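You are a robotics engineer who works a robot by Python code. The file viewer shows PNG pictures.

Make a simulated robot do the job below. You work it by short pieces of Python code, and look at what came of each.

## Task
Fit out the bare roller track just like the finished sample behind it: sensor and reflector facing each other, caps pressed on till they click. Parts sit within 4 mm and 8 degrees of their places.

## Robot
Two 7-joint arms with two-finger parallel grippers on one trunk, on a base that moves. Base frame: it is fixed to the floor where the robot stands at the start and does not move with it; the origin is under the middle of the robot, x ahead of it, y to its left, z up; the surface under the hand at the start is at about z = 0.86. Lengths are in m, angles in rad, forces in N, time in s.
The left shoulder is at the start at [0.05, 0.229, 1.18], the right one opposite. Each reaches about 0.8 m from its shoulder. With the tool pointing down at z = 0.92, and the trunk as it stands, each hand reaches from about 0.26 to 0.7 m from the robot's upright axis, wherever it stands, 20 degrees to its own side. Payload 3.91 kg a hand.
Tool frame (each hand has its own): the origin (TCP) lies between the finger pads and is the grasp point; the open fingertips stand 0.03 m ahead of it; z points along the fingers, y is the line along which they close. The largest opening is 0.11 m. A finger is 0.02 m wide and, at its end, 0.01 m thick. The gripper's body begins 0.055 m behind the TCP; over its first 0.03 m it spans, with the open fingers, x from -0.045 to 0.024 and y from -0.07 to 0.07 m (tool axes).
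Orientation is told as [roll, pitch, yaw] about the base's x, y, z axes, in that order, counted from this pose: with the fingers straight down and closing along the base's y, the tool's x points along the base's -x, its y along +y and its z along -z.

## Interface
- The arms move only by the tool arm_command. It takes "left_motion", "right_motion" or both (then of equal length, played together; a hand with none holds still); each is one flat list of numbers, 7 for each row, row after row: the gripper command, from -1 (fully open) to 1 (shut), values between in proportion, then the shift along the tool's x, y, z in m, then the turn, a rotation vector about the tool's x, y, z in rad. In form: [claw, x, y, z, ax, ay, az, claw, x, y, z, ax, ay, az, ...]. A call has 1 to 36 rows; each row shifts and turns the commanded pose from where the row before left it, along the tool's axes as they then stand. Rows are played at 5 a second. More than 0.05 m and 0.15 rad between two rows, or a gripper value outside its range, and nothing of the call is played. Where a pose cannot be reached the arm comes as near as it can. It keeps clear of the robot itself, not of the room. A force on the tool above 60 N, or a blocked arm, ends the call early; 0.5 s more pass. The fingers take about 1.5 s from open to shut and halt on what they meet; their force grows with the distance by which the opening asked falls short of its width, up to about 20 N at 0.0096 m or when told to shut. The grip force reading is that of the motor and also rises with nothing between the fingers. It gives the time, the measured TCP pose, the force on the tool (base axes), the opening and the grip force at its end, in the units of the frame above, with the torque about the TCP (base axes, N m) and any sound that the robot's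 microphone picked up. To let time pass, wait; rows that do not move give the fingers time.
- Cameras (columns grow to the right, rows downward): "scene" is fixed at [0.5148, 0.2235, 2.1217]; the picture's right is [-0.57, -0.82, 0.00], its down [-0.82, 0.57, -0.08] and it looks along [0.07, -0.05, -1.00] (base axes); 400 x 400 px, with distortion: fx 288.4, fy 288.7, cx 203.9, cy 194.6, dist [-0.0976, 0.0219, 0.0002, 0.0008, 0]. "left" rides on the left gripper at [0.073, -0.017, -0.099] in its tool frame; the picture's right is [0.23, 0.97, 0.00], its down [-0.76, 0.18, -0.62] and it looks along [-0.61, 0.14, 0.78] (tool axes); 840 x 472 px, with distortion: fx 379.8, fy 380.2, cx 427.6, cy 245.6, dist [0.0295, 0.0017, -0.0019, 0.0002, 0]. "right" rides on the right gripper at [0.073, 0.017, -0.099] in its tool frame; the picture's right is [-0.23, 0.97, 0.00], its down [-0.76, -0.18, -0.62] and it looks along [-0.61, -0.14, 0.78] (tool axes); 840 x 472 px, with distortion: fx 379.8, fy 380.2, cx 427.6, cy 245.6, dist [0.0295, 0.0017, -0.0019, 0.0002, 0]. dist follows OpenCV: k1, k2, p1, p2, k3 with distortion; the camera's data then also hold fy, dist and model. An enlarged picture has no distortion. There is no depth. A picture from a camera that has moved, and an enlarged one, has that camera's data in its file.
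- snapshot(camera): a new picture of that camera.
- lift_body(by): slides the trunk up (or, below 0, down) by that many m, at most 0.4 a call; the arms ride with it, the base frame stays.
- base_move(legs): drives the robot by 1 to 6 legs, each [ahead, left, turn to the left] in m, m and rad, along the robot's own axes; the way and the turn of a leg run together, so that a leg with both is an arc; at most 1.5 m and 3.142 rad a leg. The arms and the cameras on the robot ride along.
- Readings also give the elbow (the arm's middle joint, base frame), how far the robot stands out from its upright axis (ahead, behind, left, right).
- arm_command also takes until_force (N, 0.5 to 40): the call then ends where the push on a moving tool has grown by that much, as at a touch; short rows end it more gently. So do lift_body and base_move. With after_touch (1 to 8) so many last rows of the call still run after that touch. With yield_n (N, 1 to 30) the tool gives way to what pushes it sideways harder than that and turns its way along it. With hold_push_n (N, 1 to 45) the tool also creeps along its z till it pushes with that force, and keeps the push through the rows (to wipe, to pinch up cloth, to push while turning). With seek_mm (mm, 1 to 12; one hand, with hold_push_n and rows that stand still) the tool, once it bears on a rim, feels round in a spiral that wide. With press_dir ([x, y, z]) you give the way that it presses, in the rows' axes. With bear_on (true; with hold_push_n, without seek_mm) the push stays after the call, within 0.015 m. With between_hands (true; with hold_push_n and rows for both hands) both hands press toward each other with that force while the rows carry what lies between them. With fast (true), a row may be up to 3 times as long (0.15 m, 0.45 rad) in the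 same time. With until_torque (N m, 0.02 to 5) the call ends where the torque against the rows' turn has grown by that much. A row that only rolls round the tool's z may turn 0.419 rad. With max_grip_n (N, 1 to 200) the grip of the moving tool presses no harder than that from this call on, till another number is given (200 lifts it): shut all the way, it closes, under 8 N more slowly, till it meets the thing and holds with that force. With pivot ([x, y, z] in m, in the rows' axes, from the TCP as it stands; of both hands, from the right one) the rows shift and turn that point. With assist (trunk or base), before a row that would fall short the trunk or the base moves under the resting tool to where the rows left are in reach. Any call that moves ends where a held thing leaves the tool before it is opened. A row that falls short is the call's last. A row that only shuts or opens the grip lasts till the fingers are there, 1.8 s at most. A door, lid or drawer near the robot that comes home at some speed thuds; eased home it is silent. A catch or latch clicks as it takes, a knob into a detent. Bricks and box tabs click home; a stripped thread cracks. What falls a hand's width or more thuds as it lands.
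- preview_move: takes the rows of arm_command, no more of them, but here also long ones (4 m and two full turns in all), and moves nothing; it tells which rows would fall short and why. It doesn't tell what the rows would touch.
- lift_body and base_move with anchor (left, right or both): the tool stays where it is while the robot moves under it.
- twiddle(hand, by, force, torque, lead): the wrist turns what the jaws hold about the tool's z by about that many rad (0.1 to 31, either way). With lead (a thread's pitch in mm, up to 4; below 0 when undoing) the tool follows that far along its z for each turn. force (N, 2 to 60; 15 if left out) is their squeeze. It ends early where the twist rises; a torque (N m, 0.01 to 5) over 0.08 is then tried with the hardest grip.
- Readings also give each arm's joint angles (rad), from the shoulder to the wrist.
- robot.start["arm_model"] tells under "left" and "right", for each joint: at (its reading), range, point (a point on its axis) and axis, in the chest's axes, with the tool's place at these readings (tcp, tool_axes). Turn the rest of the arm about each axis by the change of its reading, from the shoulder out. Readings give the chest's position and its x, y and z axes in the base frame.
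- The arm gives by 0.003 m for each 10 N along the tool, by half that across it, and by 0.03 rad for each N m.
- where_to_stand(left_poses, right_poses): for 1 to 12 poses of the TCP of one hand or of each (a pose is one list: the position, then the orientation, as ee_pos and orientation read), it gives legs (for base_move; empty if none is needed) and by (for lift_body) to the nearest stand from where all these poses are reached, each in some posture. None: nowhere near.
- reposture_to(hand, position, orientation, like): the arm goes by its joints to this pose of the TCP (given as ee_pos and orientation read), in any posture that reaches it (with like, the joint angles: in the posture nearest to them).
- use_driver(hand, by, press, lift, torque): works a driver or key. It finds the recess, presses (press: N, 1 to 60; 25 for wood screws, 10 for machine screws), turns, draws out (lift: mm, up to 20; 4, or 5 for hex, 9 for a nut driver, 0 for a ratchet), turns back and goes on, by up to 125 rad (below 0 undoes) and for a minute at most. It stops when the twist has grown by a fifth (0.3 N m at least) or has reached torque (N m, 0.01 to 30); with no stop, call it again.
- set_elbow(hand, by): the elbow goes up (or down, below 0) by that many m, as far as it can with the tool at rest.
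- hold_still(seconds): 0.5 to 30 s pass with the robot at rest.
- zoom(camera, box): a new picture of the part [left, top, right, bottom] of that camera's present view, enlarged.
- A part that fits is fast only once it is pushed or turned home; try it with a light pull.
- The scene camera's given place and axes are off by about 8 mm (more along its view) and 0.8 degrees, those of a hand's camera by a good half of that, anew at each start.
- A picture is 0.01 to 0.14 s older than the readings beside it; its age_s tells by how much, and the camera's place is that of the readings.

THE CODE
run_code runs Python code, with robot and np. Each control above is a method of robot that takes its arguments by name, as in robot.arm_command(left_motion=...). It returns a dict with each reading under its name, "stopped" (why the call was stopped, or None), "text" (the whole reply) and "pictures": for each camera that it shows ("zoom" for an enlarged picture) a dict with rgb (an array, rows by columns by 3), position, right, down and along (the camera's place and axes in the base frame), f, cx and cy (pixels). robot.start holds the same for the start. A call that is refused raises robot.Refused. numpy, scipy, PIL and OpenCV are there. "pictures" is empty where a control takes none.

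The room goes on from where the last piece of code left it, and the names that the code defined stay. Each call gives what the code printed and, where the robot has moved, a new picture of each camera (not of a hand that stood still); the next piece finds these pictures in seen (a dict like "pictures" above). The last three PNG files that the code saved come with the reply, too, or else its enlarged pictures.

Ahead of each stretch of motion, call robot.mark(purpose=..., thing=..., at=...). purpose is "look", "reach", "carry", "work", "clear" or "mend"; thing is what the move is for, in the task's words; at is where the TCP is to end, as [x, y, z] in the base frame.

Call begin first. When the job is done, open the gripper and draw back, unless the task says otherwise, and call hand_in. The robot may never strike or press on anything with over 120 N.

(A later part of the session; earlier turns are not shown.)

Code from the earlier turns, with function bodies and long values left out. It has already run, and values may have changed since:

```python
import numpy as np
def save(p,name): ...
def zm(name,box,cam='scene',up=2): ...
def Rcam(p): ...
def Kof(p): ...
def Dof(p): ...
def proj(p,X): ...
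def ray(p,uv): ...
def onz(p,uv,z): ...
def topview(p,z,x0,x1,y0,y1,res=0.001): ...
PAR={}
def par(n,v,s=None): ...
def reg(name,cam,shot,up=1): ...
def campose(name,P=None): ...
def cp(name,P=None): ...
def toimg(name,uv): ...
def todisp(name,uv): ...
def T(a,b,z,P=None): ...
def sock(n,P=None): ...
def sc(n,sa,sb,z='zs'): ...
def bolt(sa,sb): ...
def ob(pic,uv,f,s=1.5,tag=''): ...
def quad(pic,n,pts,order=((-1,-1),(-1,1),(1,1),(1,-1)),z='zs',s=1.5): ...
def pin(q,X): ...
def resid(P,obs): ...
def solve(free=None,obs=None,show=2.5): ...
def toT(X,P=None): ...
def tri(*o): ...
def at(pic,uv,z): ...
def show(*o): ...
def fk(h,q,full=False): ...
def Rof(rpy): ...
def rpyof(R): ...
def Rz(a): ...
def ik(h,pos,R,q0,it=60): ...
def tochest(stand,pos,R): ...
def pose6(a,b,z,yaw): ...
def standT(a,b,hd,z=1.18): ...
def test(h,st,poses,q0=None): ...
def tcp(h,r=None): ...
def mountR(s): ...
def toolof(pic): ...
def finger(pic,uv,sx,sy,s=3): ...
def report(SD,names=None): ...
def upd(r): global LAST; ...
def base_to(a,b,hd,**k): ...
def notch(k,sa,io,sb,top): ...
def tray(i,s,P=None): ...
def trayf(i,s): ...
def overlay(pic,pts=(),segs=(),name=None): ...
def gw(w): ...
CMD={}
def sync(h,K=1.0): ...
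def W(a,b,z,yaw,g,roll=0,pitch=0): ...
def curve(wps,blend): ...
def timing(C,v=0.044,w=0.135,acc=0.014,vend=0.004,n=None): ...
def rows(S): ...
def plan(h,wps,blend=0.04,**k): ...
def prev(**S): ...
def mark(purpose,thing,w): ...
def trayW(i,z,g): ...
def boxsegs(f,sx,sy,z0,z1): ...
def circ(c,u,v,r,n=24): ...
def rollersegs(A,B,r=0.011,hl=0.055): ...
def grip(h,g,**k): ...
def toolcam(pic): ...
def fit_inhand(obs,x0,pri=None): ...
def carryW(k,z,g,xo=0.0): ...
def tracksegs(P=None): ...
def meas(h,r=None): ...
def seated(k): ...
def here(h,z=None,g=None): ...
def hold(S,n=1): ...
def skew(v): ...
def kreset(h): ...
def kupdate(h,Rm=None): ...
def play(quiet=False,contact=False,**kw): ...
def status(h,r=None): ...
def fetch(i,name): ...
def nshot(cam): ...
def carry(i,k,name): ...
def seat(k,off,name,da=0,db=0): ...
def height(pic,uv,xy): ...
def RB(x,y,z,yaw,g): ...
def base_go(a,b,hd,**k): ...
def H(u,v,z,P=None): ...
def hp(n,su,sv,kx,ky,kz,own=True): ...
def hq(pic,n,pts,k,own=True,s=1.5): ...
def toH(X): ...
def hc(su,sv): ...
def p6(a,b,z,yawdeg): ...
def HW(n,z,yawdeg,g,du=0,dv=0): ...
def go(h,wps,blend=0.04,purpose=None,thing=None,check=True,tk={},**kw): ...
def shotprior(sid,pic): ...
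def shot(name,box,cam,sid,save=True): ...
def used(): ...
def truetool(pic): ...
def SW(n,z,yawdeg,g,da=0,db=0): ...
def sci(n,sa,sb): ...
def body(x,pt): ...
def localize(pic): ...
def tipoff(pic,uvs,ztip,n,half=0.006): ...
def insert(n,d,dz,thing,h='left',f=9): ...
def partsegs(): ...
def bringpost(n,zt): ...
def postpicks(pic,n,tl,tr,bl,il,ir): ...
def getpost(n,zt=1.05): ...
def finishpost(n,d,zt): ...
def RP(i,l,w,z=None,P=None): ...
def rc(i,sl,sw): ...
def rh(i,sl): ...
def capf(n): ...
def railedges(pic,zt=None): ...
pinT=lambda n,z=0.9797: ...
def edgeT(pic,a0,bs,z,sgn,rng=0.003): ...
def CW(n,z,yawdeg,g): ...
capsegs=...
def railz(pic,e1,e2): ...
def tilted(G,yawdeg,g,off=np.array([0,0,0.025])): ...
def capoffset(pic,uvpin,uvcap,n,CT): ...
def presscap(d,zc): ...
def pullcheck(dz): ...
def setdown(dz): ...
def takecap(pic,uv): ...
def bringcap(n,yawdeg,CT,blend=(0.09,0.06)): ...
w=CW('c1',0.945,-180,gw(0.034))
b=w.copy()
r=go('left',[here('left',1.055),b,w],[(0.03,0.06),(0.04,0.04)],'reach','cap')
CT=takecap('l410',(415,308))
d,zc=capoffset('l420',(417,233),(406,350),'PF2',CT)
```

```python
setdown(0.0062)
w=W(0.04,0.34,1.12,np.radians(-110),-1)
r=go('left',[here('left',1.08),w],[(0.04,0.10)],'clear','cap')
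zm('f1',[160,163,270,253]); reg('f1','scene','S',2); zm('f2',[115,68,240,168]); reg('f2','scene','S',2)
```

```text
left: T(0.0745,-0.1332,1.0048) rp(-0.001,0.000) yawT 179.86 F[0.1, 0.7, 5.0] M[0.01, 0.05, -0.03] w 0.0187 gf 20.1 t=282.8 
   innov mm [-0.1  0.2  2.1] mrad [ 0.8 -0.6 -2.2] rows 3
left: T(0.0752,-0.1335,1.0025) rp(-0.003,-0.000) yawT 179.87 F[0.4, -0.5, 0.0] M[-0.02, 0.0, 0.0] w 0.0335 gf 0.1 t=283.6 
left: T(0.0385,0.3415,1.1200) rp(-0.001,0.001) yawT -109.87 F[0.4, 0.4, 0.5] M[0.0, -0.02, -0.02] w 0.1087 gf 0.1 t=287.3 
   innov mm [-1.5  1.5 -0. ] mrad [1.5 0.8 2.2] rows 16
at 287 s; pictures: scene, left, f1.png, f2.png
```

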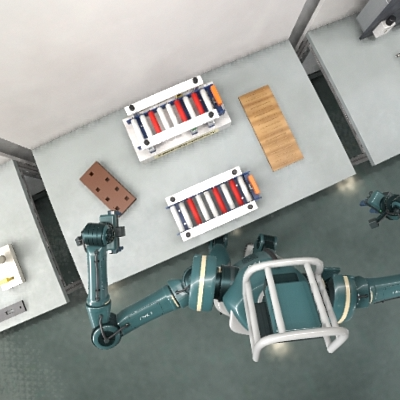

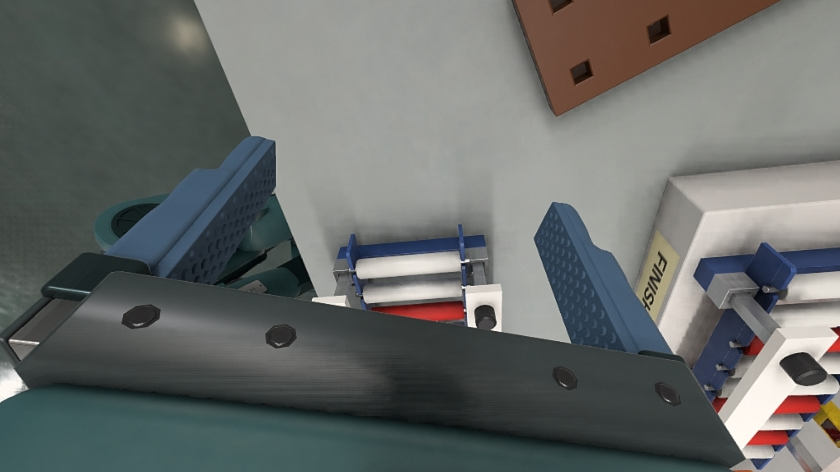

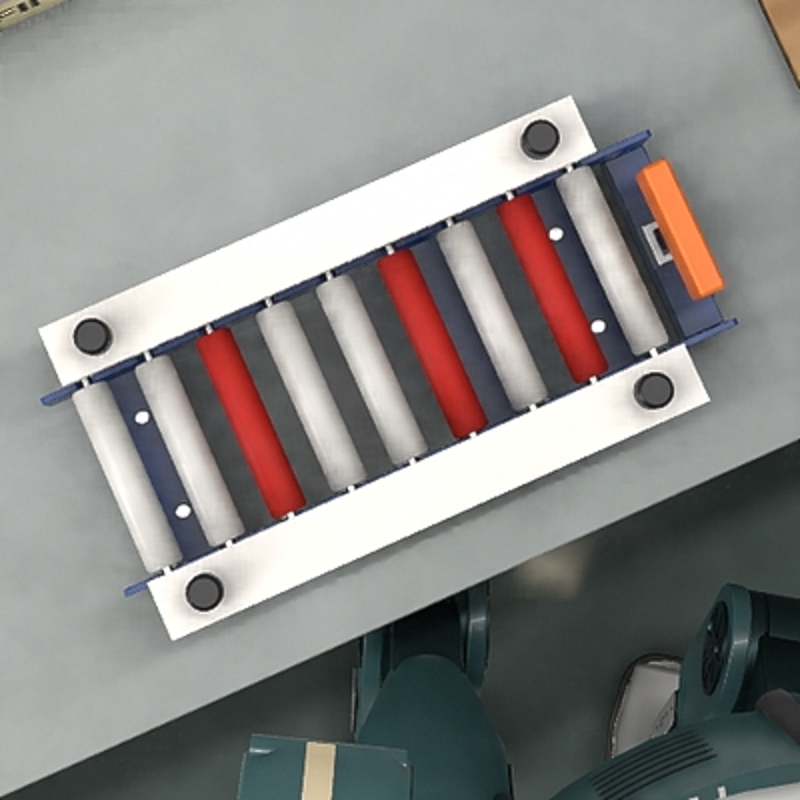

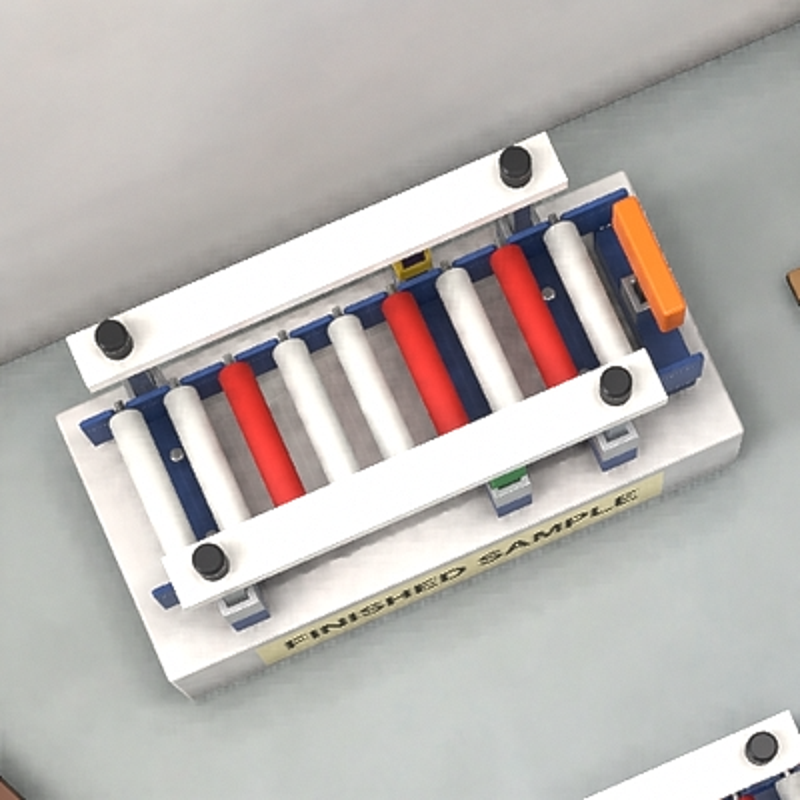

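```python
for n,uv in [('PF1',(91,336)),('PF2',(541,137)),('PN2',(655,390)),('PN1',(204,592))]: print('cap',n,((toT(at('f1',uv,0.985))[0][:2]-sock(n))*1000).round(1))
print('rail corners',toT(at('f1',[(38,328),(570,96),(710,400),(172,641)],0.968))[:,:2].round(4))
print('stop',toT(at('f1',[(646,167),(665,157),(725,288),(703,298)],0.953))[:,:2].round(4))
print('reflector top heights',[height('l211',uv,T(a,b,0)) for uv,a,b in [((147,273),-0.0826,-0.045),((166,338),-0.0826,-0.069)]], 'in holder +0.019:',PAR['gz']+0.019)
print('sensor back top',[height('l421',uv,T(a,b,0)) for uv,a,b in [((182,110),0.0826,-0.045),((264,129),0.0826,-0.069)]],'in holder +0.019:',PAR['gz0']+0.019)
shot('lf1',[300,215,540,350],'left','LF')
```

```text
cap PF1 [1.  0.7]
cap PF2 [ 0.9 -0.3]
cap PN2 [0.6 0.5]
cap PN1 [0.4 0.1]
rail corners [[ 0.0936  0.1599]
 [ 0.0919 -0.1601]
 [-0.0921 -0.1604]
 [-0.0922  0.161 ]]
stop [[ 0.0399 -0.185 ]
 [ 0.0407 -0.197 ]
 [-0.0397 -0.1968]
 [-0.0398 -0.1833]]
reflector top heights [(np.float64(0.9492), array([ 0.0002, -0.0004])), (np.float64(0.9496), array([-0.0003,  0.0005]))] in holder +0.019: 0.9491645339734363
sensor back top [(np.float64(0.904), array([0.0006, 0.0004])), (np.float64(0.9014), array([0.0001, 0.0001]))] in holder +0.019: 0.9082836897443507
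at 287 s; pictures: lf1.png
```

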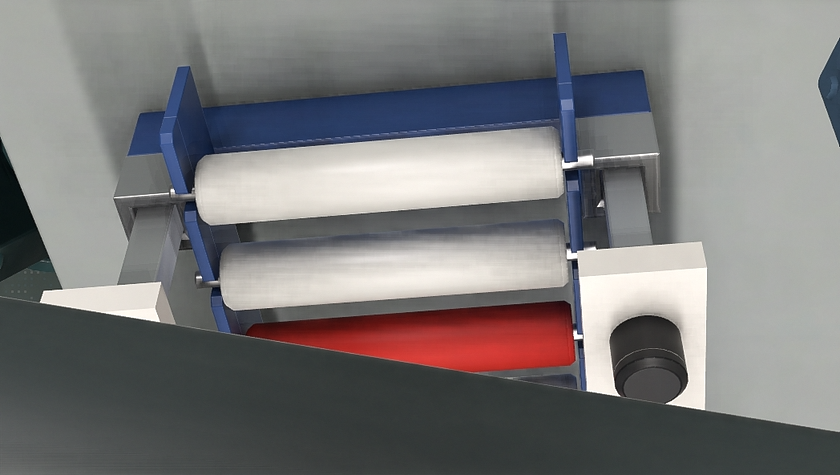

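Request:
hand_in()

```text
Handed in.
```

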